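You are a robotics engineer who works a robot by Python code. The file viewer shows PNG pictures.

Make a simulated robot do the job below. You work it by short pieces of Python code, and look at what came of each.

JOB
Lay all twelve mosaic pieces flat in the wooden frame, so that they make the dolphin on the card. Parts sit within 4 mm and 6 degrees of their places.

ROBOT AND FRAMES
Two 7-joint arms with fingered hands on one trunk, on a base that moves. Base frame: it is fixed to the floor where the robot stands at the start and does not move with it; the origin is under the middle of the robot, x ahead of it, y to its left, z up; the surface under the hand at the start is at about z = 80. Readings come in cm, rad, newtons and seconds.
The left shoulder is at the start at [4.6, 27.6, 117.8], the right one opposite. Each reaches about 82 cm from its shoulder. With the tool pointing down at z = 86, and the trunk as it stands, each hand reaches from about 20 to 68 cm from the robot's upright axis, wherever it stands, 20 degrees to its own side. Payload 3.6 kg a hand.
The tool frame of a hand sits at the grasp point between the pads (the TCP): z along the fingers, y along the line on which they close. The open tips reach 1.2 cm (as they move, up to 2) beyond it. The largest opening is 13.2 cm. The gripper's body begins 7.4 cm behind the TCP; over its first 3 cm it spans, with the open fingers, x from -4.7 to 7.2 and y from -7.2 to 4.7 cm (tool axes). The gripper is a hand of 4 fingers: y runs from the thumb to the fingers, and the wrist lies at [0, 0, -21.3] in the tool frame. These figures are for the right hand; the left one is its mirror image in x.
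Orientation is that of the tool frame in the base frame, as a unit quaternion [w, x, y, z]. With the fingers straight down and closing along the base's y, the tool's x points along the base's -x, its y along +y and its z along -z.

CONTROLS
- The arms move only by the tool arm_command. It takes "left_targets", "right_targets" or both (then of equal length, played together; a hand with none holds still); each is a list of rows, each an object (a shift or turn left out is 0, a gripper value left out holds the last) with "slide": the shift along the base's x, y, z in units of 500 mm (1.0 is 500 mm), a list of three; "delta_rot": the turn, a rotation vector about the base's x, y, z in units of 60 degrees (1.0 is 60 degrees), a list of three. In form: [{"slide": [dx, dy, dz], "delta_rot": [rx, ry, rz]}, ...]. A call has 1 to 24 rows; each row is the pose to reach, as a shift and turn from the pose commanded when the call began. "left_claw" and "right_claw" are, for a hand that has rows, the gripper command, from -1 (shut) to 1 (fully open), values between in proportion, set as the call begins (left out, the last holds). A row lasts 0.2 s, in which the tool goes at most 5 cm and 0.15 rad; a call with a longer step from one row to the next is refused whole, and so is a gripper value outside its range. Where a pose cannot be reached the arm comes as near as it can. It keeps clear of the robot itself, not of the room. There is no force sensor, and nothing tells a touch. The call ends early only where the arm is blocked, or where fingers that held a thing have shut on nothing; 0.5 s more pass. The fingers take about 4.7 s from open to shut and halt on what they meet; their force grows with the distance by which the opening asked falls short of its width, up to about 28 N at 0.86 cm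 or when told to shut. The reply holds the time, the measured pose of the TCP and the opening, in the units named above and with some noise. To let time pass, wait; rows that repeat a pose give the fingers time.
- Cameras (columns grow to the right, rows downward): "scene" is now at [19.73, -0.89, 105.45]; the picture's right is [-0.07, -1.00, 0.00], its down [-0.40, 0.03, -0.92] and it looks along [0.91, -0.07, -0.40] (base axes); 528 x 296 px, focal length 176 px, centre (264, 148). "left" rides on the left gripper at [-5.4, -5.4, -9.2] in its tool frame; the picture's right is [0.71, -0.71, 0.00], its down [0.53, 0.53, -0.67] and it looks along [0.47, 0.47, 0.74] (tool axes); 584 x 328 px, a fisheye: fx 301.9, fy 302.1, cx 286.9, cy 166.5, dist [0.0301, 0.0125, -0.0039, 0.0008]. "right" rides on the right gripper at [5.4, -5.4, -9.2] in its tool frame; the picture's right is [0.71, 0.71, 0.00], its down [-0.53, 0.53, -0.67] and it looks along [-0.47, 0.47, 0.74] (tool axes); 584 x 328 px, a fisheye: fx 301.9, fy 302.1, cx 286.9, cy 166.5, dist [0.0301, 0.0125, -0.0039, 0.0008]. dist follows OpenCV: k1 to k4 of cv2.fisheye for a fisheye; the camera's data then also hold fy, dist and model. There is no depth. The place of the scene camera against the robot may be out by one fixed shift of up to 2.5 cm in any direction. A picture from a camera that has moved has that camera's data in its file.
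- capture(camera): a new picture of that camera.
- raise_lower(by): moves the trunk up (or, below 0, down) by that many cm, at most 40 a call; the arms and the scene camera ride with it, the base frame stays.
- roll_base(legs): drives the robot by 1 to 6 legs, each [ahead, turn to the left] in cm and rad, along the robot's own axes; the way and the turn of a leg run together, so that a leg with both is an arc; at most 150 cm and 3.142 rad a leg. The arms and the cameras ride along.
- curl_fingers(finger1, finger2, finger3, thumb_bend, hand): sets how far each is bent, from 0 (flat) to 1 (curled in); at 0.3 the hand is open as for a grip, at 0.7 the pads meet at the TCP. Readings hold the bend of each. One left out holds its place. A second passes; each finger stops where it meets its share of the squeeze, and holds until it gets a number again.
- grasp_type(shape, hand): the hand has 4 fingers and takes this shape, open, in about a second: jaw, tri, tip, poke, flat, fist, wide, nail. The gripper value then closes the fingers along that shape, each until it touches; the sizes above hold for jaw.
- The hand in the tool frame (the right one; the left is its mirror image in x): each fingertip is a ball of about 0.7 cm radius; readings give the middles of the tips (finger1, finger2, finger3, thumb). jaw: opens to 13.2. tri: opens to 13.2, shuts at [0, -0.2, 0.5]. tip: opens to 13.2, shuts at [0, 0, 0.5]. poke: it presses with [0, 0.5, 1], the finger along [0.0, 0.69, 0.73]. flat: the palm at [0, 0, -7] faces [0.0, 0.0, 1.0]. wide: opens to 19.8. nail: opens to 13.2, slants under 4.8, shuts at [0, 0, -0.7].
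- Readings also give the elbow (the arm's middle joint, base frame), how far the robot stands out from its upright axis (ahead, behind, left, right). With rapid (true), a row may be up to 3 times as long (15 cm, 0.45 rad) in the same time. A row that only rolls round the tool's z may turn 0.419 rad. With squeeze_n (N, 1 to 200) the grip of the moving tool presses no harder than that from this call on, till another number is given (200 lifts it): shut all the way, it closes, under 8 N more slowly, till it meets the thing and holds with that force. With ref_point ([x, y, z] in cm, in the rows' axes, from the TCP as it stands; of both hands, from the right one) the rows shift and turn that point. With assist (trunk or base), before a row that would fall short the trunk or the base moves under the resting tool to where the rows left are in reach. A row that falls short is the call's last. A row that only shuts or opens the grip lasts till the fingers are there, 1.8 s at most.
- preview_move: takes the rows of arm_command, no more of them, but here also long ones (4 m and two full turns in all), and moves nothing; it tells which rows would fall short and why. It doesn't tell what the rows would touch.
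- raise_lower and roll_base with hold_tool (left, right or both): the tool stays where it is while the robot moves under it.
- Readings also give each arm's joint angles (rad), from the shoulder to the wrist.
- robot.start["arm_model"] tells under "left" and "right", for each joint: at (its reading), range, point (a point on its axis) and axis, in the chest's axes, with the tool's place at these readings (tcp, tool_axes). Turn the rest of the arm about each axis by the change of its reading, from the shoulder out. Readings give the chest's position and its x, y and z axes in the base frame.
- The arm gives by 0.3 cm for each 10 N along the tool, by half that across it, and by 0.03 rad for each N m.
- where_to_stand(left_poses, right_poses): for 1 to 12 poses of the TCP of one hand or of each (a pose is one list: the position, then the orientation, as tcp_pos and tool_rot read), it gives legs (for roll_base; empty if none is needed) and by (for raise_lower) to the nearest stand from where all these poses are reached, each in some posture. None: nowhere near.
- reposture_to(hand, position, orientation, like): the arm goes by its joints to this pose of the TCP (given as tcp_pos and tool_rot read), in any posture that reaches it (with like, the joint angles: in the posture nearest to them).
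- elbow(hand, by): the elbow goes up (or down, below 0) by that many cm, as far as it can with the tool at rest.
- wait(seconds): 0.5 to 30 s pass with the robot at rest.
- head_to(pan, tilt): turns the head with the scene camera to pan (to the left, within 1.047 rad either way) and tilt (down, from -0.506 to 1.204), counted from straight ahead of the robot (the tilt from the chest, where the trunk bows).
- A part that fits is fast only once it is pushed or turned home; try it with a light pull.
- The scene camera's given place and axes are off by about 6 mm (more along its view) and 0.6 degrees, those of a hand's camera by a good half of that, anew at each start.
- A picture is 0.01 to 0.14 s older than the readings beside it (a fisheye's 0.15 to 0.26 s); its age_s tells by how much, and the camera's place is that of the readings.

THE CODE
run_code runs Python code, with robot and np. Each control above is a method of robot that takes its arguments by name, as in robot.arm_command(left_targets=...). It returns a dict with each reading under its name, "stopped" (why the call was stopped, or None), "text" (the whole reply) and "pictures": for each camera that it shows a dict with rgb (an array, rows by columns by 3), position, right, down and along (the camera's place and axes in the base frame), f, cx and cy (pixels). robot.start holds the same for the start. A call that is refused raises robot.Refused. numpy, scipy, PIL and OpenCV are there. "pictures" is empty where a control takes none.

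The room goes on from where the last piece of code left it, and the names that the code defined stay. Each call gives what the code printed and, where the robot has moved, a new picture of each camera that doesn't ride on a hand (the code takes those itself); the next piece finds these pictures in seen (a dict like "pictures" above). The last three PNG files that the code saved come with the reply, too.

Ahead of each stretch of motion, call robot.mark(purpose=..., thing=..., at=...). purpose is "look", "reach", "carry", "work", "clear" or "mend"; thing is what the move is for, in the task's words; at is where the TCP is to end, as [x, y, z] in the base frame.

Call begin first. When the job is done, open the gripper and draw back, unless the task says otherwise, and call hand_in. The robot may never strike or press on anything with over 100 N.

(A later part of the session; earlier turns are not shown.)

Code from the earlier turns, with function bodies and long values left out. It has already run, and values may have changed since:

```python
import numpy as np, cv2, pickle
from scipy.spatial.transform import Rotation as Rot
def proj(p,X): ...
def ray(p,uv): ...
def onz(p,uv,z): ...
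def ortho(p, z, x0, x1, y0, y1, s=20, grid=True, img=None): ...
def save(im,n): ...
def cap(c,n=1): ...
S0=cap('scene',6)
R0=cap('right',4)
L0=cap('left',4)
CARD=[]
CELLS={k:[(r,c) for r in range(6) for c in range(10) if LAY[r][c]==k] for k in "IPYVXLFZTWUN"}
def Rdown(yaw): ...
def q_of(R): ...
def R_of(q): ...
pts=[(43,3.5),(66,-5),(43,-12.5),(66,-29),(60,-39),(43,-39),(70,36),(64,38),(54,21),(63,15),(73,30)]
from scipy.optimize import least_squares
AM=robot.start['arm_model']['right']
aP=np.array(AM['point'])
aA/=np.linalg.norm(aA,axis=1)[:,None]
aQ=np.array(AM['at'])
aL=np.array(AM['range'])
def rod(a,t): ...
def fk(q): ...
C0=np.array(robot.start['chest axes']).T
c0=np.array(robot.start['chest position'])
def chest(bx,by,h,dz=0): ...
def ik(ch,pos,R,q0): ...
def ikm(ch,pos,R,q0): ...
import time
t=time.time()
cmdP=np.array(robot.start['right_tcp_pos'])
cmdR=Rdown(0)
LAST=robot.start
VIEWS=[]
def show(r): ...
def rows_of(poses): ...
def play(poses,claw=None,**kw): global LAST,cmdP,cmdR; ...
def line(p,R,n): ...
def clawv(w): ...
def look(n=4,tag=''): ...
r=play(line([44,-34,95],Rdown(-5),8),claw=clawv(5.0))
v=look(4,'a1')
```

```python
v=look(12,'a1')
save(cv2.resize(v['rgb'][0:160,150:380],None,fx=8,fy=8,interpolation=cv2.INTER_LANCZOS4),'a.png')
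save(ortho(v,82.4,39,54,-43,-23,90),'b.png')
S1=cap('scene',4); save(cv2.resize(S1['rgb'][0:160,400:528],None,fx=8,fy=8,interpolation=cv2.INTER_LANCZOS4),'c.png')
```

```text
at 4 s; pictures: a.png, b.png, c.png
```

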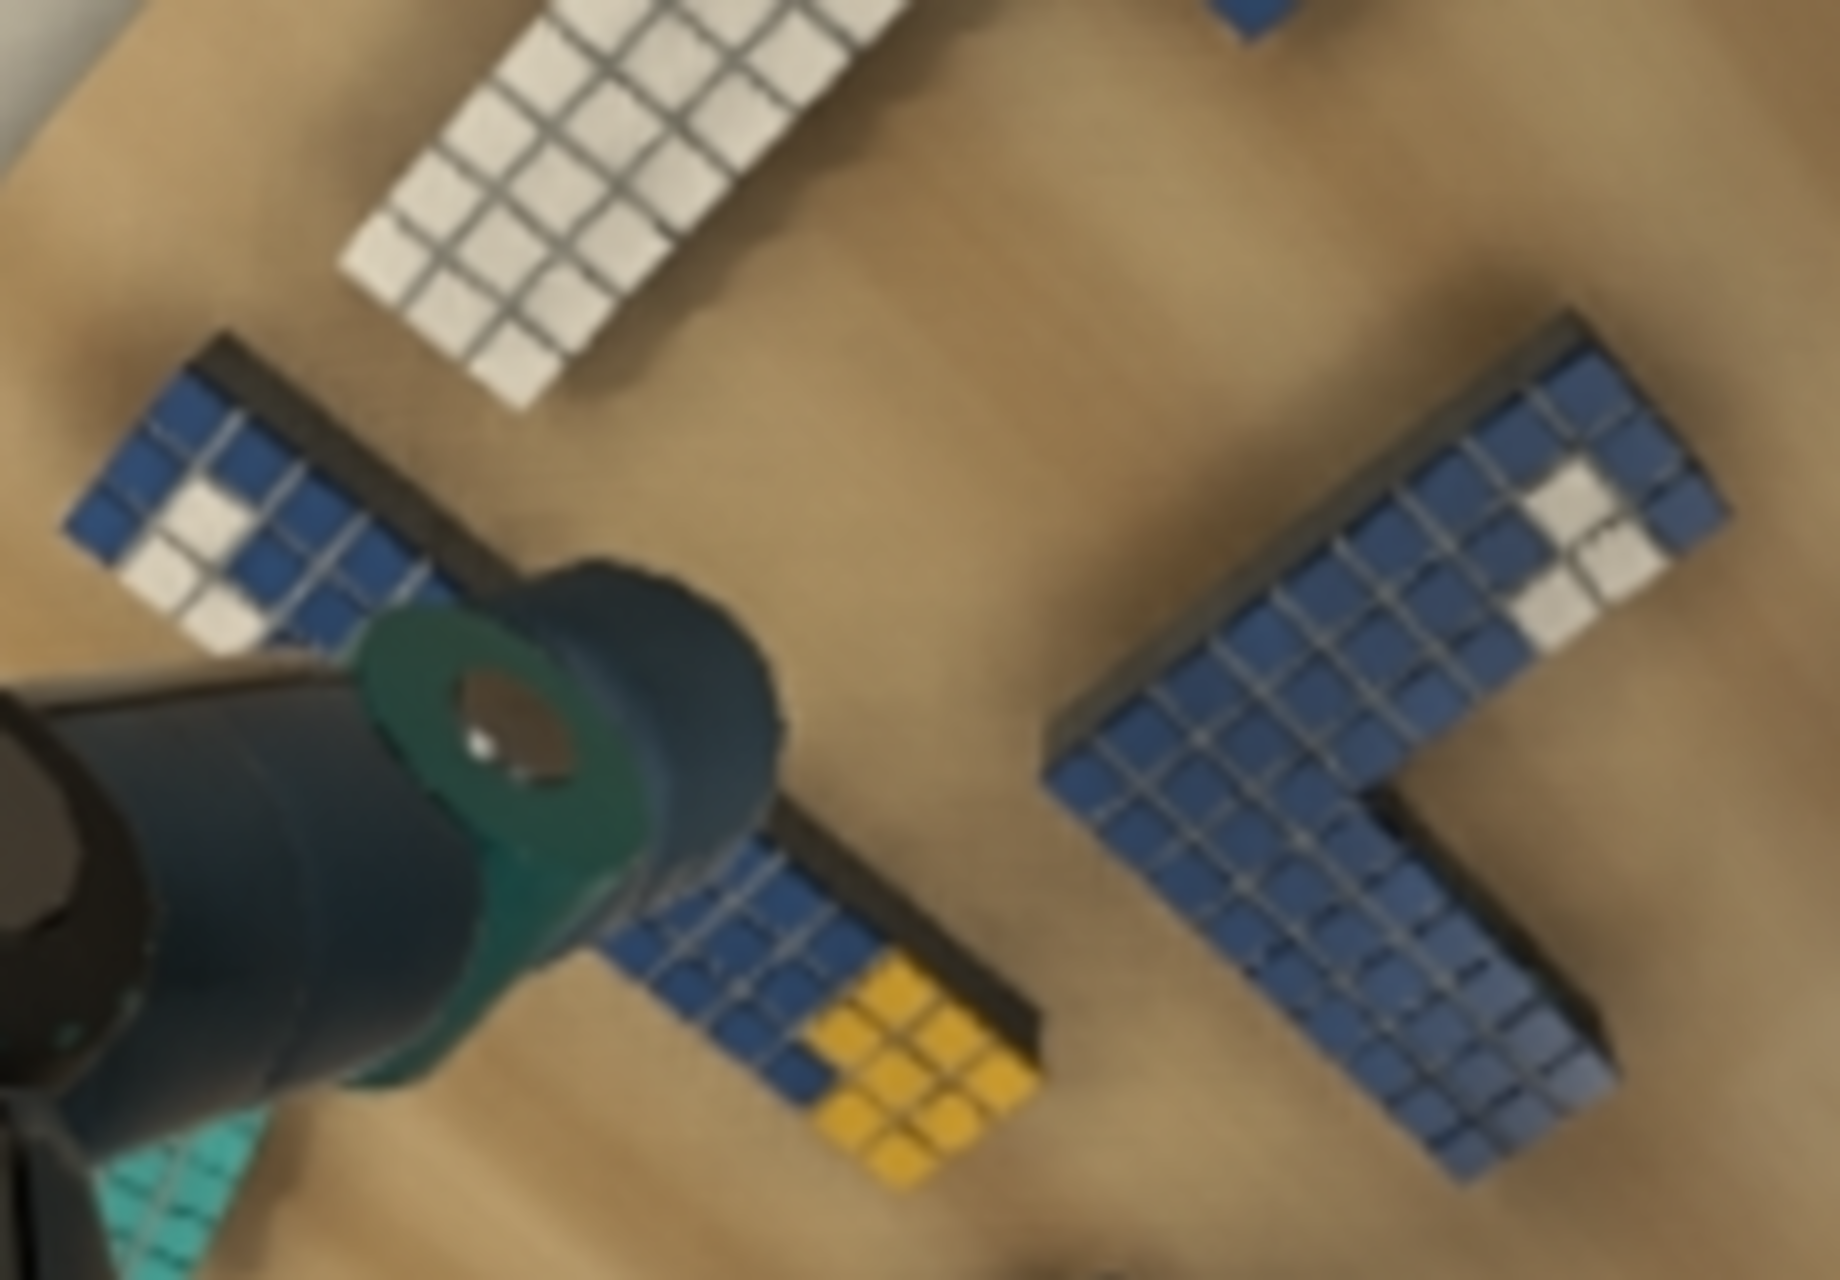

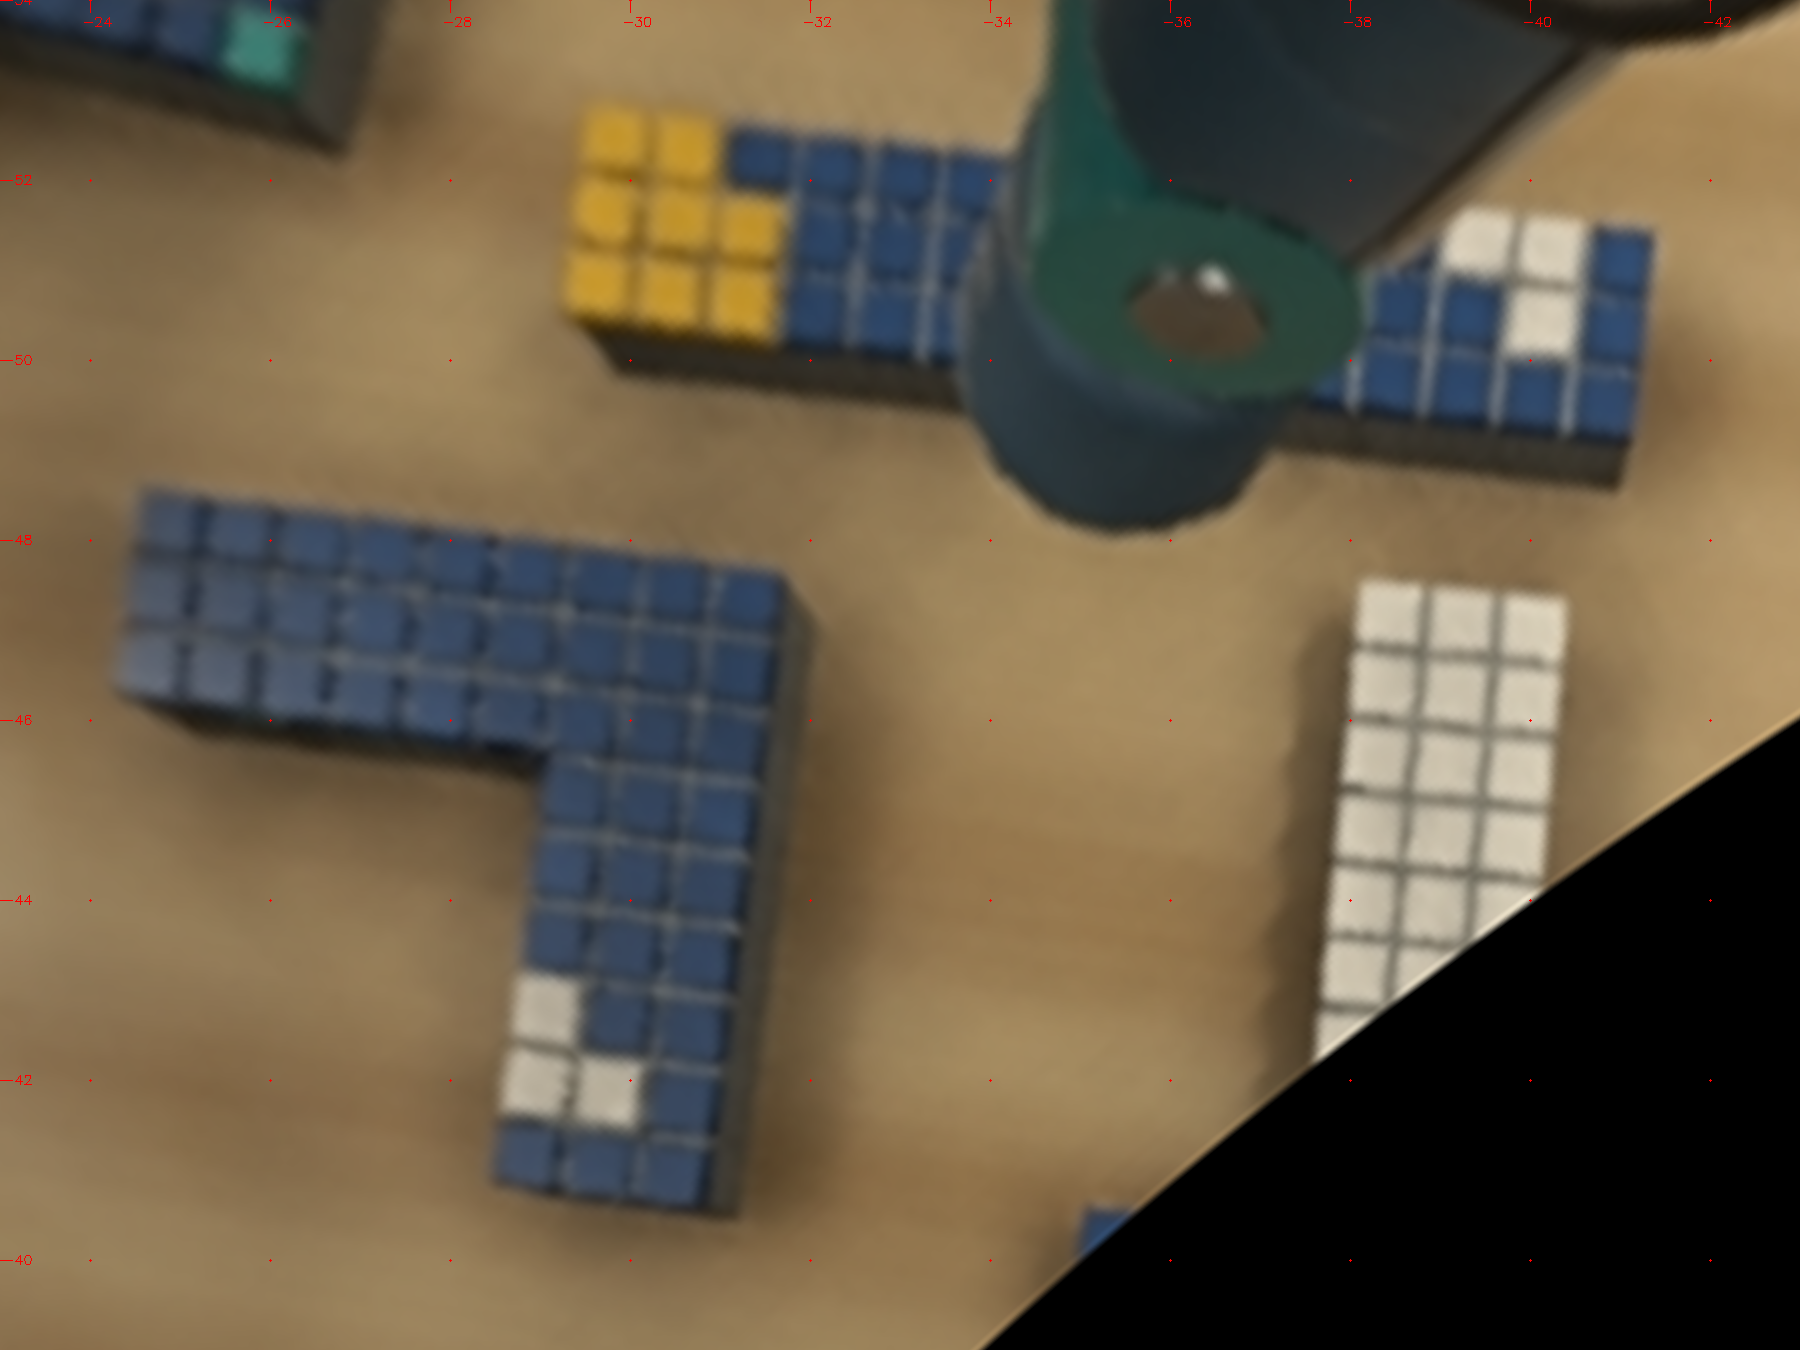

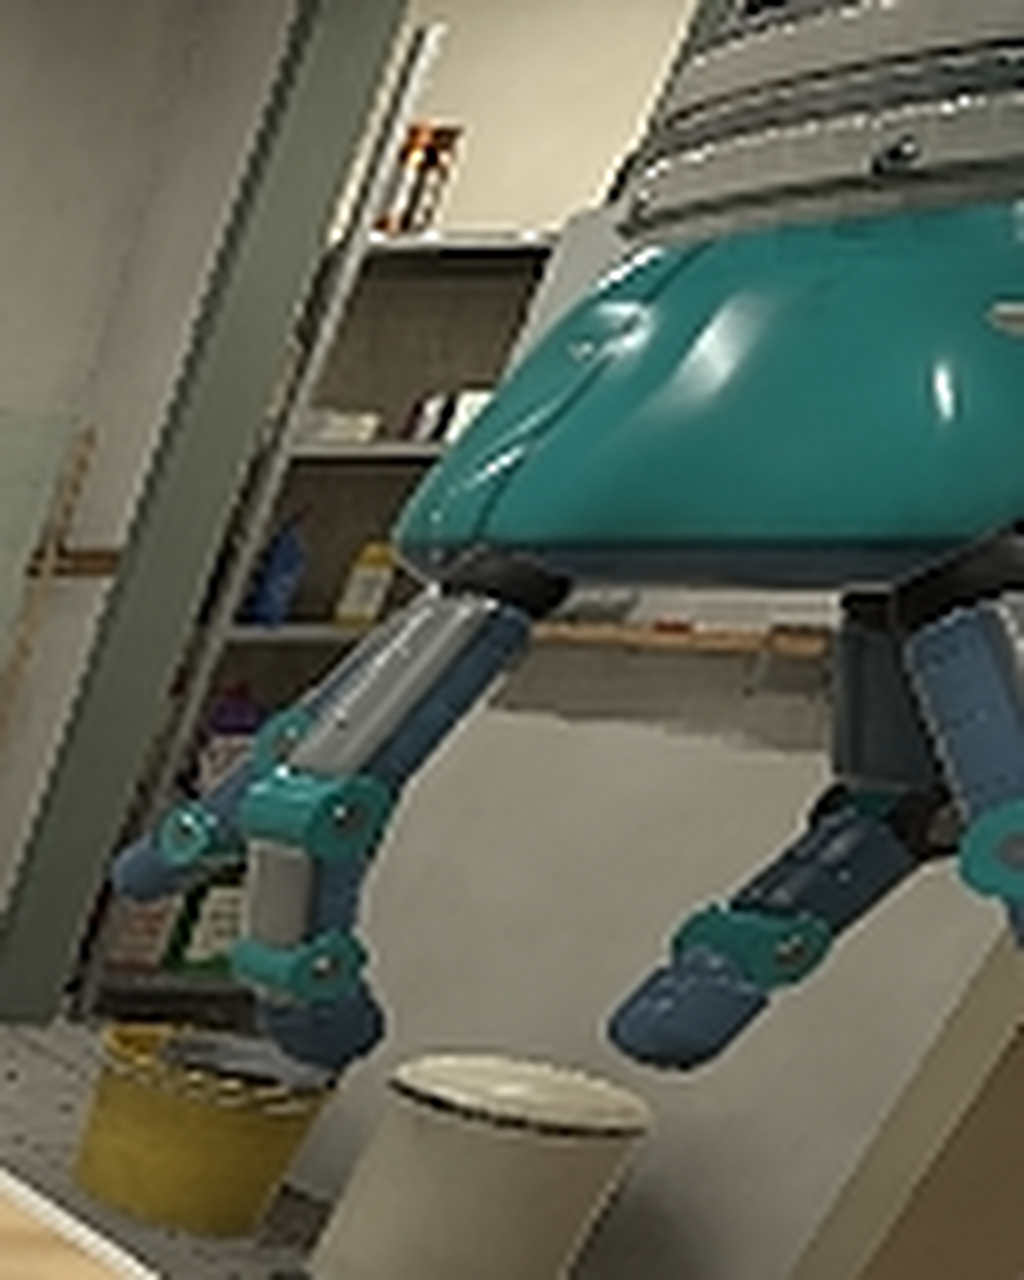

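```python
from scipy import ndimage as ndi
A=2.4; GEO=dict(tw=0.04,th=0.1,g=0.075,h=1.3,blur=0.7)
# piece coords: origin at centroid on the top plane; x = card up, y = card left
CEN={k:np.mean(np.array(c)+.5,0) for k,c in CELLS.items()}
def rc2p(k,r,c): return np.array([-(r-CEN[k][0])*A,-(c-CEN[k][1])*A,0.])
TS=50; TO=12
TEX={}
for k in CELLS:
    g=(np.arange(2*TO*TS)+0.)/TS-TO; X,Y=np.meshgrid(g,g,indexing='ij')
    r=CEN[k][0]-X/A; c=CEN[k][1]-Y/A
    dout=np.full(X.shape,1e9); din=np.full(X.shape,1e9)
    for rr in range(-1,7):
        for cc in range(-1,11):
            if min(max(abs(rr-a),abs(cc-b)) for a,b in CELLS[k])>1: continue
            d=(np.maximum(abs(r-rr-.5),abs(c-cc-.5))-.5)*A
            if (rr,cc) in CELLS[k]: dout=np.minimum(dout,d)
            else: din=np.minimum(din,d)
    TEX[k]=np.where(dout>0,dout,-np.maximum(din,0)).astype(np.float32)
CIDX=np.array([['bWtY'.index(ch) for ch in s] for s in CARD])
def sdb(k,x,y): return cv2.remap(TEX[k],((y+TO)*TS).astype(np.float32),((x+TO)*TS).astype(np.float32),cv2.INTER_LINEAR,borderMode=cv2.BORDER_CONSTANT,borderValue=5.)
def camR(p):
    M=np.stack([p['right'],p['down'],p['along']],1); U,_,Vt=np.linalg.svd(M); return U@Vt
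IDC=dict(position=np.zeros(3),right=np.array([1.,0,0]),down=np.array([0,1.,0]),along=np.array([0,0,1.]),f=301.9,fy=302.1,cx=286.9,cy=166.5,dist=R0['dist'],model='fisheye')
SS=2
uu,vv=np.meshgrid((np.arange(584*SS)+.5)/SS-.5,(np.arange(328*SS)+.5)/SS-.5)
RAYS=ray(IDC,np.stack([uu,vv],-1)).astype(np.float32)
def T_of(R,t): T=np.eye(4); T[:3,:3]=R.as_matrix() if hasattr(R,'as_matrix') else R; T[:3,3]=t; return T
def Txy(x,y,z,yaw): return T_of(Rot.from_euler('z',yaw,degrees=True),[x,y,z])
def Tcam(p): return T_of(camR(p),p['position'])
def dT(d): return T_of(Rot.from_rotvec(d[3:6]),d[:3])
inv=np.linalg.inv
def ap(T,X): return np.asarray(X)@T[:3,:3].T+T[:3,3]
def pose6(T): return np.r_[T[:3,3],Rot.from_matrix(T[:3,:3]).as_euler('xyz',degrees=True)]
def outline(k,g=0.04):
    E=[]
    for r,c in CELLS[k]:
        for (dr,dc),(a,b) in zip([(-1,0),(0,1),(1,0),(0,-1)],[((r,c),(r,c+1)),((r,c+1),(r+1,c+1)),((r+1,c+1),(r+1,c)),((r+1,c),(r,c))]):
            if (r+dr,c+dc) not in CELLS[k]: E.append((a,b,(dr,dc)))
    nx={e[0]:e for e in E}; e=E[0]; out=[]
    for i in range(len(E)):
        f=nx[e[1]]
        if f[2]!=e[2]:
            q=np.array(e[1])-(np.array(e[2])+f[2])*g/A; out.append(rc2p(k,*q))
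        e=f
    return np.array(out)
def layers(k,Tcp,roi,G):
    u0,u1,v0,v1=roi; Ti=inv(Tcp); o=Ti[:3,3].astype(np.float32)
    d=RAYS[v0*SS:v1*SS,u0*SS:u1*SS]@Ti[:3,:3].T.astype(np.float32)
    dz=np.minimum(d[...,2],-.05); sx=d[...,0]/dz; sy=d[...,1]/dz
    x=o[0]-o[2]*sx; y=o[1]-o[2]*sy
    fp=np.abs(o[2]/dz)/302/SS*1.3/np.sqrt(-dz)
    S=lambda s:np.clip(.5-s/fp,0,1)
    t=A/3
    def tile(z):
        X=x+z*sx; Y=y+z*sy; r=(CEN[k][0]*A-X)/t; c=(CEN[k][1]*A-Y)/t; ri=np.floor(r); ci=np.floor(c); b=sdb(k,X,Y)
        s=np.maximum((np.maximum(abs(r-ri-.5),abs(c-ci-.5))-.5)*t,b)+G['tw']
        return S(s),CIDX[np.clip(ri,0,17).astype(int),np.clip(ci,0,29).astype(int)],b
    c1,i1,b0=tile(0.); c2,i2,b1=tile(-G['th']); c2=np.maximum(c1,c2)
    c3=np.maximum(c2,S(b1+G['g'])); m=b1
    for z in np.linspace(-G['th'],-G['h'],9)[1:]: m=np.minimum(m,sdb(k,x+z*sx,y+z*sy))
    c4=np.maximum(c3,S(m+G['g']))
    Ls=[]
    for j in PCL[k]: Ls+= [c1*(i1==j),(c2-c1)*(i2==j)]
    Ls+=[c3-c2,c4-c3,1-c4,(1-c4)*np.exp(-np.maximum(m,0)/.5)]
    f=lambda a:cv2.resize(cv2.GaussianBlur(a.astype(np.float32),(0,0),G['blur']*SS),None,fx=1/SS,fy=1/SS,interpolation=cv2.INTER_AREA)
    return np.stack([f(a) for a in Ls],-1),b0[::SS,::SS],np.minimum(m,b0)[::SS,::SS]
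PCL={k:sorted({int(CIDX[3*r+i,3*c+j]) for r,c in CELLS[k] for i in range(3) for j in range(3)}) for k in CELLS}
def roi_of(k,Tcp,m=8):
    O=outline(k,-.3); O=np.vstack([O,(O+np.roll(O,1,0))/2]); uv=proj(IDC,ap(Tcp,np.vstack([O,O-[0,0,1.4]])))
    return (int(max(0,uv[:,0].min()-m)),int(min(584,uv[:,0].max()+m)),int(max(0,uv[:,1].min()-m)),int(min(328,uv[:,1].max()+m)))
def fit(img,k,Tcp,free=(0,1,5),mask=None,geo=(),sched=(3,3,2,1,1,0,0,0,0),toponly=False,dbg=None):
    G=dict(GEO); Tcp=Tcp.copy()
    for sm in sched:
        roi=roi_of(k,Tcp); u0,u1,v0,v1=roi
        if u1-u0<12 or v1-v0<12: return None
        I=img[v0:v1,u0:u1].astype(np.float32)
        L,b0,m=layers(k,Tcp,roi,G); pxs=np.linalg.norm(Tcp[:3,3])/302
        M=(b0<0.0) if (toponly) else (m<pxs*(3+sm*1.5))
        if mask is not None: M&=mask[v0:v1,u0:u1]
        if M.sum()<80: return None
        yy,xx=np.mgrid[-1:1:(v1-v0)*1j,-1:1:(u1-u0)*1j].astype(np.float32); B=np.stack([np.ones_like(xx),xx,yy],-1)
        bas=lambda L:(L[...,None]*B[...,None,:]).reshape(v1-v0,u1-u0,-1)
        D=bas(L)[M]; w=np.ones(len(D),np.float32)
        for it in range(3):
            Cc=np.linalg.solve((D*w[:,None]).T.astype(float)@D+np.diag(np.tile([1e-3,.3,.3],L.shape[-1])),(D*w[:,None]).T@I[M]).astype(np.float32)
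            e=np.linalg.norm(D@Cc-I[M],axis=1); w=1/(1+(e/(2.5*np.median(e)+3))**2)
        Mf=M.astype(np.float32)[...,None]
        def nb(a,s): return cv2.GaussianBlur(a*Mf,(0,0),s)/(cv2.GaussianBlur(Mf,(0,0),s)[...,None]+1e-6)
        def flt(a): return ((nb(a,sm) if sm else a)-nb(a,3+3*sm))[M]
        mod=bas(L)@Cc; r=flt(I-mod); J=[]
        steps=[pxs*.25]*3+[pxs*.25/3]*3
        for i in free:
            d=np.zeros(6); d[i]=steps[i]
            J.append(flt((bas(layers(k,Tcp@dT(d),roi,G)[0])-bas(layers(k,Tcp@dT(-d),roi,G)[0]))@Cc)/(2*steps[i]))
        gg=geo if sm==0 else ()
        for n in gg:
            G2=dict(G); G2[n]+=.01; G3=dict(G); G3[n]-=.01; J.append(flt((bas(layers(k,Tcp,roi,G2)[0])-bas(layers(k,Tcp,roi,G3)[0]))@Cc)/.02)
        e=np.linalg.norm(r,axis=1); w=np.sqrt(1/(1+(e/(4*np.median(e)+2))**2))[:,None]
        Jm=np.stack([(j*w).ravel() for j in J],1).astype(float); rr=(r*w).ravel()
        Hh=Jm.T@Jm; dx=np.linalg.solve(Hh+1e-6*np.eye(len(J)),Jm.T@rr)
        d=np.zeros(6); d[list(free)]=dx[:len(free)]; Tcp=Tcp@dT(d)
        for n,x in zip(gg,dx[len(free):]): G[n]+=float(np.clip(x,-.1,.1))
    if dbg is not None: dbg.append(np.hstack([I,mod*Mf,128+(I-mod)*Mf*2]))
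    return dict(T=Tcp,G=G,rms=float(np.sqrt((r**2).mean())),n=int(M.sum()),H=Hh/(rr**2).mean(),last=d,free=free)
def montage(dbg,name,W=1500):
    save(np.vstack([cv2.resize(np.clip(a,0,255).astype(np.uint8),(W,int(a.shape[0]*W/a.shape[1])),interpolation=cv2.INTER_CUBIC) for a in dbg]),name)
def polymask(polys,s=3,dil=3):
    m=np.zeros((328,584),np.uint8)
    for p in polys: cv2.fillPoly(m,[np.int32(np.array(p)/s)],1)
    return cv2.dilate(m,np.ones((2*dil+1,2*dil+1),np.uint8))==0
F1=[(1450,0),(1610,0),(1600,400),(1525,900),(1470,984),(1180,984),(1235,820),(1350,400),(1350,290),(1410,220),(1405,70)]
PALM=[(290,984),(290,860),(560,840),(680,970),(1000,915),(1200,915),(1200,984)]
M50=polymask([F1,PALM,[(260,880),(262,380),(320,260),(390,235),(470,260),(590,240),(690,208),(735,235),(745,290),(690,345),(620,405),(490,440),(545,730),(590,780),(650,984),(290,984)],[(975,550),(1000,510),(1050,505),(1140,640),(1175,760),(1215,840),(1200,930),(1075,930),(1070,780),(1020,660)]])
def init_from(k,pa,rca,pb,rcb,z=82.4):
    a=rc2p(k,*rca); b=rc2p(k,*rcb); d=np.array(pb)-pa
    yaw=np.degrees(np.arctan2(d[1],d[0])-np.arctan2((b-a)[1],(b-a)[0])); T=Txy(0,0,z,yaw)
    T[:2,3]=(np.array(pa)+pb)/2-(T[:3,:3]@(a+b)/2)[:2]; return T
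PT={}
PT['V']=init_from('V',(48.6,-24.55),(0,7),(40.6,-30.85),(3,10))
PT['I']=init_from('I',(50.5,-29.25),(0,0),(51.45,-41.4),(5,1))
PT['L']=init_from('L',(47.6,-38.05),(2,5),(40.6,-35.0),(3,8))
va1=v; dbg=[]; t=time.time()
for k in 'VIL':
    f=fit(v['rgb'],k,inv(Tcam(v))@PT[k],free=(0,1,2,5),mask=M50,geo=('tw','th','g','h','blur') if k!='L' else ('tw','blur'),sched=(1,1,0,0,0,0,0,0,0,0),dbg=dbg)
    PT[k]=Tcam(v)@f['T']; print(k,pose6(PT[k]),f['G'],f['rms'],f['last'])
print(time.time()-t); montage(dbg,'a.png')
```

```text
V [ 45.34 -28.85  82.62   0.     0.    -7.33] {'tw': 0.06330431064707315, 'th': 0.13056293884349715, 'g': 0.08268090296668826, 'h': 1.3559968849959645, 'blur': 0.7734612398967796} 4.7838335037231445 [ 0.  0.  0.  0.  0. -0.]
I [ 50.91 -35.36  82.52  -0.     0.    83.34] {'tw': 0.05496115871358087, 'th': 0.09354907208314299, 'g': 0.06661874030056697, 'h': 1.3146465537019683, 'blur': 0.7609734437484045} 4.77057409286499 [-0.  0.  0.  0.  0. -0.]
L [ 42.03 -38.27  82.45   0.     0.   -95.43] {'tw': 0.03538922004571533, 'th': 0.1, 'g': 0.075, 'h': 1.3, 'blur': 0.768212401176149} 6.350713729858398 [ 0.  0. -0.  0.  0.  0.]
7.829900026321411
at 4 s; pictures: a.png
```

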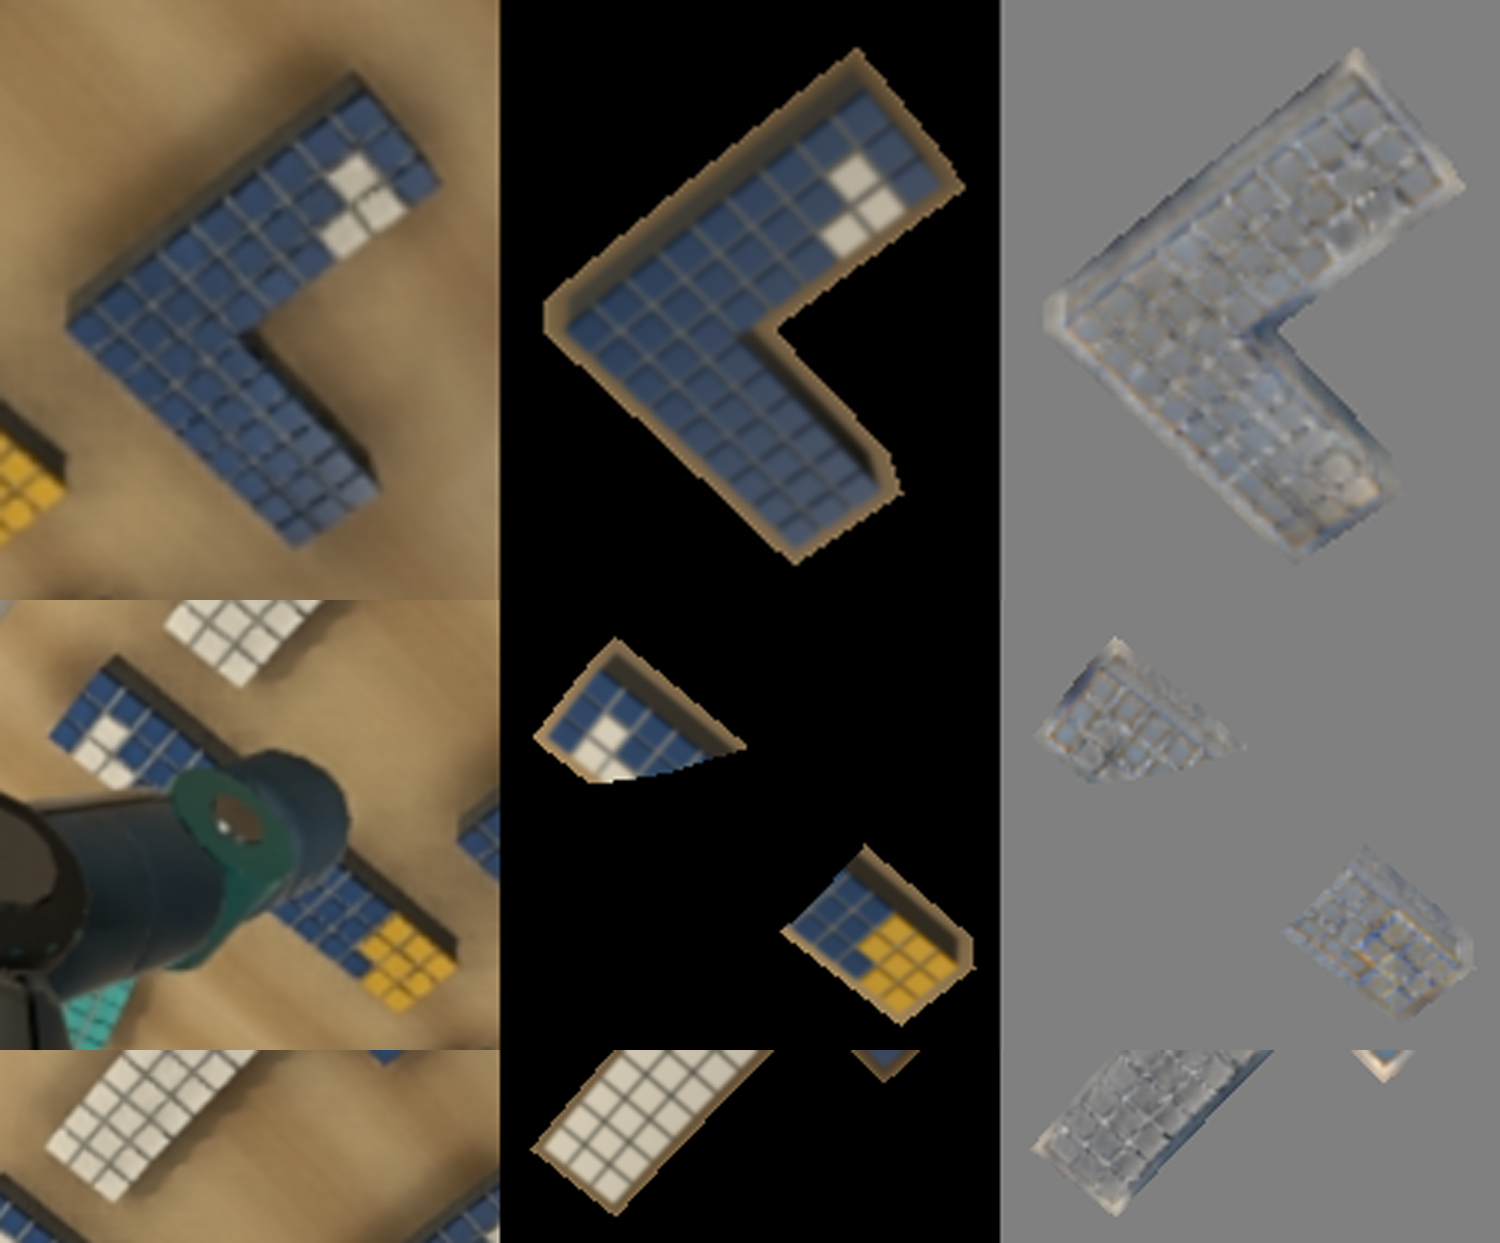

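```python
def fit(img,k,Tcp,free=(0,1,5),mask=None,geo=(),sched=(3,3,2,1,1,0,0,0,0),toponly=False,dbg=None):
    G=dict(GEO); Tcp=Tcp.copy()
    for sm in sched:
        roi=roi_of(k,Tcp); u0,u1,v0,v1=roi
        if u1-u0<12 or v1-v0<12: return None
        I=img[v0:v1,u0:u1].astype(np.float32); Il=(I/255)**2.2
        L,b0,m=layers(k,Tcp,roi,G); pxs=np.linalg.norm(Tcp[:3,3])/302
        M=(b0<-0.03) if (toponly) else (m<pxs*(3+sm*1.5))
        if mask is not None: M&=mask[v0:v1,u0:u1]
        if M.sum()<80: return None
        yy,xx=np.mgrid[-1:1:(v1-v0)*1j,-1:1:(u1-u0)*1j].astype(np.float32); B=np.stack([np.ones_like(xx),xx,yy],-1)[M]
        bas=lambda L:(L[M][...,None]*B[:,None,:]).reshape(len(B),-1)
        D=bas(L); w0=(np.maximum(I[M].mean(1),40)/128)**-2.4; w=w0
        enc=lambda a:255*np.maximum(a,.002)**(1/2.2)
        for it in range(3):
            Cc=np.linalg.solve((D*w[:,None]).T.astype(float)@D+np.diag(np.tile([1e-3,.3,.3],L.shape[-1])),(D*w[:,None]).T@Il[M]).astype(np.float32)
            e=np.linalg.norm(enc(D@Cc)-I[M],axis=1); w=w0/(1+(e/(2.5*np.median(e)+3))**2)
        Mf=M.astype(np.float32)[...,None]
        def rend(L): o=np.zeros_like(I); o[M]=enc(bas(L)@Cc); return o
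        def nb(a,s): return cv2.GaussianBlur(a*Mf,(0,0),s)/(cv2.GaussianBlur(Mf,(0,0),s)[...,None]+1e-6)
        def flt(a): return ((nb(a,sm) if sm else a)-nb(a,3+3*sm))[M]
        mod=rend(L); r=flt(I-mod); J=[]
        steps=[pxs*.25]*3+[pxs*.25/3]*3
        for i in free:
            d=np.zeros(6); d[i]=steps[i]
            J.append(flt(rend(layers(k,Tcp@dT(d),roi,G)[0])-rend(layers(k,Tcp@dT(-d),roi,G)[0]))/(2*steps[i]))
        gg=geo if sm==0 else ()
        for n in gg:
            G2=dict(G); G2[n]+=.01; G3=dict(G); G3[n]-=.01; J.append(flt(rend(layers(k,Tcp,roi,G2)[0])-rend(layers(k,Tcp,roi,G3)[0]))/.02)
        e=np.linalg.norm(r,axis=1); w=np.sqrt(1/(1+(e/(4*np.median(e)+2))**2))[:,None]
        Jm=np.stack([(j*w).ravel() for j in J],1).astype(float); rr=(r*w).ravel()
        Hh=Jm.T@Jm; dx=np.linalg.solve(Hh+1e-6*np.eye(len(J)),Jm.T@rr)
        d=np.zeros(6); d[list(free)]=dx[:len(free)]; Tcp=Tcp@dT(d)
        for n,x in zip(gg,dx[len(free):]): G[n]+=float(np.clip(x,-.1,.1))
    if dbg is not None: dbg.append(np.hstack([I,mod*Mf,128+(I-mod)*Mf*2]))
    return dict(T=Tcp,G={a:round(b,3) for a,b in G.items()},rms=round(float(np.sqrt((r**2).mean())),2),n=int(M.sum()),H=Hh/(rr**2).mean(),last=d,free=free)
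GEO.update(tw=.05,g=.07)
for k in 'VIL':
    f=fit(v['rgb'],k,inv(Tcam(v))@PT[k],free=(0,1,2,5),mask=M50,geo=('tw','th','g','h','blur') if k!='L' else ('tw','blur'),sched=(0,)*8)
    PT[k]=Tcam(v)@f['T']; print(k,pose6(PT[k]),f['G'],f['rms'],f['last'])
M132=polymask([PALM,[(330,0),(460,0),(470,60),(425,150),(437,330),(410,400),(545,830),(260,900),(185,400),(230,280),(310,80)],[(1280,0),(1400,0),(1560,330),(1560,440),(1485,900),(1230,840),(1325,320),(1320,160),(1280,80)],[(525,690),(545,632),(610,632),(650,984),(520,984)],[(1120,680),(1145,632),(1195,640),(1235,900),(1100,930)]])
def o2(px,py): return (73-py/40,10-px/40)
vs=VIEWS[0]
ini={'X':init_from('X',o2(455,265),(3,5),o2(765,290),(2,2),82),'P':init_from('P',o2(1000,172),(0,3),o2(1065,515),(3,1),82),
 'T':init_from('T',o2(605,560),(6,0),o2(770,850),(3,2),82),'Y':init_from('Y',o2(235,612),(0,7),o2(228,1005),(1,3),82),
 'U':init_from('U',o2(137,1080),(6,8),o2(398,1305),(3,10),82),'F':init_from('F',o2(868,1050),(4,4),o2(950,1338),(3,7),82),
 'Z':init_from('Z',(52.6,-18.85),(2,6),(58.1,-27.4),(5,9),82),'W':init_from('W',(64.3,-42.4),(3,2),(56.5,-38.2),(6,5),82)}
ini['W']=Txy(60.6,-38.6,82,-83)
dbg=[]
for k in ini:
    f=fit(vs['rgb'],k,inv(Tcam(vs))@ini[k],free=(0,1,2,5),mask=M132,sched=(2,2,1,1,0,0,0,0),dbg=dbg)
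    PT[k]=Tcam(vs)@f['T']; print(k,pose6(PT[k]),f['rms'],f['last'])
montage(dbg,'a.png',600)
PT['N']=init_from('N',(68.5,-24.75),(5,4),(65.7,-26.7),(6,5),82)
dbg=[]
for k in 'ZPN':
    f=fit(v['rgb'],k,inv(Tcam(v))@PT[k],free=(0,1,2,5),mask=M50,sched=(2,2,1,1,0,0,0,0),dbg=dbg)
    print(k,pose6(Tcam(v)@f['T']),f['rms'],f['last'])
PT['N']=Tcam(v)@f['T']
montage(dbg,'b.png',900)
```

```text
V [ 45.34 -28.86  82.62  -0.    -0.    -7.31] {'tw': 0.068, 'th': 0.1, 'g': 0.074, 'h': 1.365, 'blur': 0.81} 4.91 [-0. -0.  0.  0.  0. -0.]
I [ 50.91 -35.36  82.52  -0.     0.    83.34] {'tw': 0.049, 'th': 0.069, 'g': 0.053, 'h': 1.318, 'blur': 0.776} 5.15 [ 0. -0. -0.  0.  0. -0.]
L [ 42.05 -38.28  82.38   0.     0.   -95.33] {'tw': 0.051, 'th': 0.1, 'g': 0.07, 'h': 1.3, 'blur': 0.792} 7.67 [ 0.  0. -0.  0.  0.  0.]
X [  65.83   -5.36   82.29    0.      0.   -165.63] 6.03 [ 0.01  0.    0.01  0.    0.   -0.  ]
P [ 64.65 -15.34  82.     0.     0.    44.57] 5.15 [-0.01 -0.    0.02  0.    0.   -0.  ]
T [  54.53   -5.89   82.07    0.     -0.   -117.84] 5.67 [ 0.03 -0.01  0.04  0.    0.    0.  ]
Y [52.42  3.82 82.    0.    0.   75.33] 7.54 [ 0.01 -0.   -0.    0.    0.    0.  ]
U [ 42.92   3.36  82.     0.     0.   -98.42] 6.36 [ 0.05 -0.01  0.08  0.    0.   -0.  ]
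F [ 42.62 -12.71  82.14   0.     0.   -92.57] 5.53 [ 0.   -0.    0.01  0.    0.   -0.  ]
Z [ 55.23 -23.14  81.84   0.     0.    75.  ] 5.54 [-0.01  0.02  0.03  0.    0.   -0.  ]
W [ 60.62 -38.68  81.99   0.     0.   -83.14] 8.29 [ 0.03  0.04 -0.05  0.    0.    0.  ]
Z [ 55.21 -22.89  82.21   0.     0.    75.1 ] 8.52 [-0.02  0.01  0.05  0.    0.    0.  ]
P [ 64.48 -15.22  82.51   0.     0.    44.62] 7.36 [-0.03  0.    0.02  0.    0.    0.  ]
N [ 67.09 -29.37  82.3    0.     0.   -10.43] 7.67 [-0.05 -0.03  0.04  0.    0.    0.  ]
at 4 s; pictures: a.png, b.png
```

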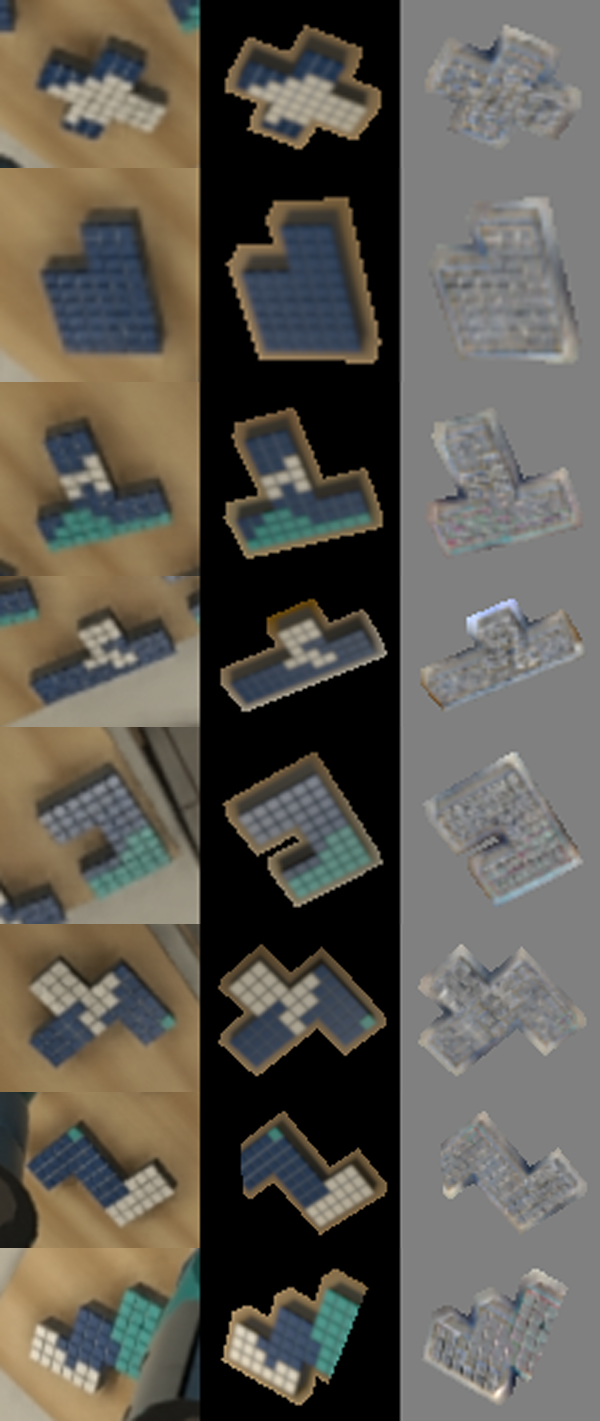

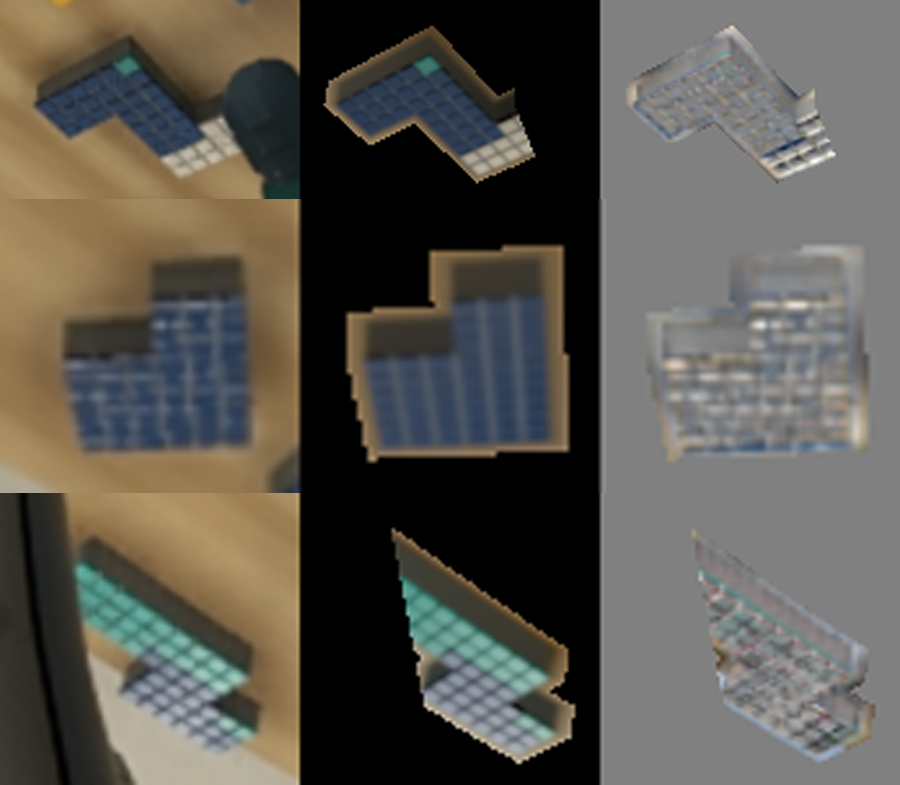

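```python
s2=np.sqrt(.5); ang=np.radians(42.0)
Rtc=np.stack([[s2,s2,0],[-s2*np.cos(ang),s2*np.cos(ang),-np.sin(ang)],[-s2*np.sin(ang),s2*np.sin(ang),np.cos(ang)]],1)
Ttc0=T_of(Rtc,[5.4,-5.4,-9.2])
for p in (VIEWS[0],va1):
    r=p['last']; Tt=T_of(R_of(r['right_tool_rot']),r['right_tcp_pos']); D=inv(Tt)@Tcam(p)@inv(Ttc0); print(pose6(D))
def sil(c,r):
    d=np.linalg.norm(c); z=c/d; x=np.cross(z,[0,1,0]); x/=np.linalg.norm(x); y=np.cross(z,x); a=np.arcsin(r/d); t=np.linspace(0,2*np.pi,40)[:,None]
    return proj(IDC,z*np.cos(a)+np.sin(a)*(x*np.cos(t)+y*np.sin(t)))
def tipcrop(img,tip,Ttc,s=6,R=40):
    c=ap(inv(Ttc),tip); uv=proj(IDC,c); u0,v0=int(uv[0])-R,int(uv[1])-R
    im=cv2.copyMakeBorder(img,60,60,60,60,cv2.BORDER_CONSTANT)[v0+60:v0+60+2*R,u0+60:u0+60+2*R]
    im=cv2.resize((255*(im/255.)**.7).astype(np.uint8),None,fx=s,fy=s,interpolation=cv2.INTER_CUBIC)
    for q in list(sil(c,.7))+[uv]: cv2.circle(im,tuple(np.int32((q-[u0,v0]+.5)*s)),1,(255,0,0),-1)
    return im
ims=[tipcrop(R0['rgb'],t,Ttc0) for t in [(7.27,0,.5),(0,7.27,.5),(-7.27,0,.5),(0,-7.27,.5)]]+[tipcrop(va1['rgb'],t,Ttc0) for t in [(0,3.15,.45),(0,-3.15,.45)]]
save(np.vstack([np.hstack(ims[:3]),np.hstack(ims[3:])]),'a.png')
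```

```text
[-0.03 -0.1   0.19  0.08  0.    0.02]
[ 0.02  0.05  0.05 -0.02  0.12 -0.14]
at 4 s; pictures: a.png
```

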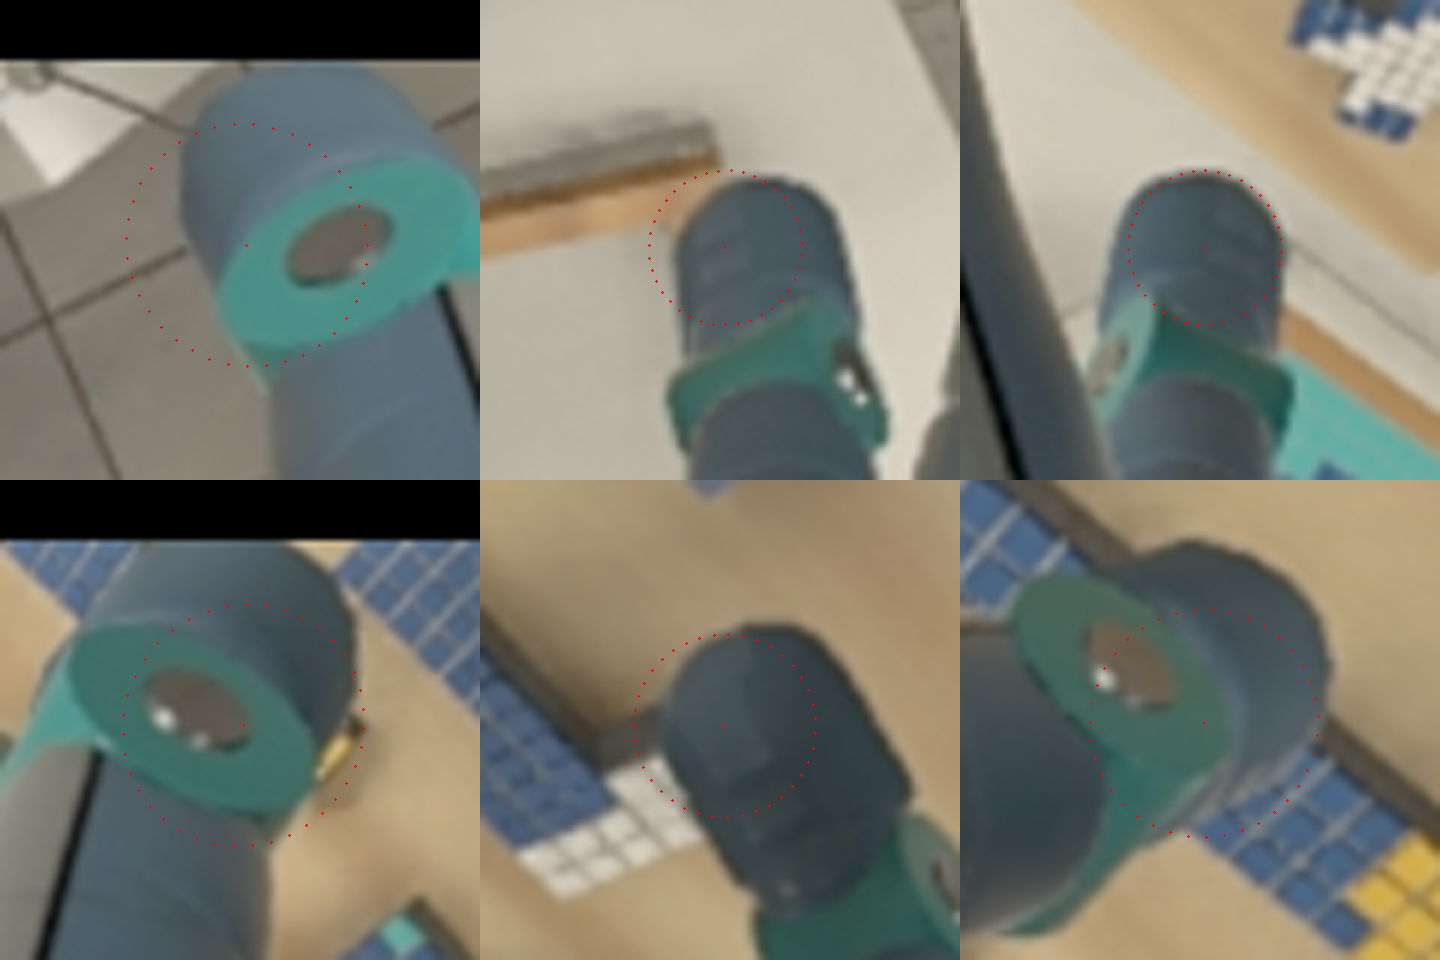

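```python
tips=[(7.27,0,.5),(0,7.27,.5),(-7.27,0,.5),(0,-7.27,.5),(0,3.15,.45),(0,-3.15,.45)]
org=[(0,0),(480,0),(960,0),(0,480),(480,480),(960,480)]
sp=[[(182,150),(196,112),(235,78),(300,61),(360,66),(405,100)],[(677,245),(700,205),(730,183),(775,177),(810,188),(835,220)],[(1120,220),(1150,182),(1200,171),(1245,185),(1272,212),(1283,245)],[(150,560),(290,548),(330,580),(355,625)],[(658,725),(668,688),(700,647),(740,627),(790,623),(830,645)],[(1150,552),(1195,540),(1260,560),(1310,605),(1331,660)]]
caps=[(340,246),(848,372),(1110,362),(197,708)]
def c2uv(i,p):
    uv=proj(IDC,ap(inv(Ttc0),tips[i])); return (np.array(p)-org[i])/6-.5+[int(uv[0])-40,int(uv[1])-40]
def res(x,model):
    T=T_of(Rot.from_rotvec(x[3:6]).as_matrix()@Rtc,Ttc0[:3,3]+x[:3]); o=T[:3,3]; out=[]
    b,rho,r3,w,z3=x[6:]
    for i,t in enumerate(tips):
        t=np.array(t); ac=np.array([0,1.,0]) if t[1]==0 else np.array([1.,0,0])
        for p in sp[i]:
            d=T[:3,:3]@ray(IDC,c2uv(i,p))
            if model==0: out.append((min(np.linalg.norm(np.cross(t+s*b*ac-o,d)) for s in np.linspace(-1,1,41))-rho)/.04)
            else:
                Sx=np.eye(3)-np.outer(ac,ac)*(1-rho/(rho+b)); dd=Sx@d; out.append((np.linalg.norm(np.cross(Sx@(t-o),dd/np.linalg.norm(dd)))-rho)/.04)
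    for i,X in enumerate([(r3,-w,z3),(w,r3,z3),(-r3,-w,z3),(w,-r3,z3)]):
        out+=list((proj(IDC,ap(inv(T),X))-c2uv(i,caps[i]))/.7)
    return np.r_[out,x[:3]/.3,x[3:6]/.005,(rho-.7)/.05]
for m in (0,1):
    s=least_squares(res,np.r_[np.zeros(6),.2,.7,7.3,.9,-1.],args=(m,)); print(s.x[:3],np.degrees(s.x[3:6]),s.x[6:],s.cost,np.sqrt(np.diag(inv(s.jac.T@s.jac)))[:3]); print(s.fun)
```

```text
[-0.43  0.35  0.34] [ 0.59  0.01 -0.03] [ 0.04  0.71  6.82  0.65 -1.26] 17.536266579643858 [0.03 0.03 0.04]
[ 0.63  0.7  -0.12 -0.81  0.12  0.05  0.56 -0.23 -0.21 -0.81 -0.44 -0.86 -0.62 -0.6  -0.83  0.07  0.48  0.64 -0.86 -1.13 -0.53  0.42 -0.54 -1.02 -0.72 -0.56  0.65  0.96  2.57  2.38  0.73  0.09 -0.01
  0.4  -0.74  0.06 -0.35  0.12  0.41  0.41  0.7  -1.45  1.15  1.13  2.05  0.03 -0.11  0.14]
[-0.43  0.35  0.34] [ 0.59  0.01 -0.03] [ 0.04  0.71  6.82  0.65 -1.26] 17.62190239457488 [0.03 0.03 0.04]
[ 0.68  0.69 -0.16 -0.78  0.19  0.02  0.58 -0.2  -0.34 -0.72 -0.43 -0.89 -0.68 -0.6  -0.77 -0.04  0.55  0.66 -0.83 -1.13 -0.52  0.48 -0.5  -0.94 -0.89 -0.51  0.67  0.87  2.59  2.4   0.68  0.05  0.04
  0.39 -0.74  0.05 -0.34  0.11  0.4   0.41  0.7  -1.45  1.16  1.13  2.06  0.03 -0.11  0.29]
at 4 s; pictures: none, as the robot has not moved
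```

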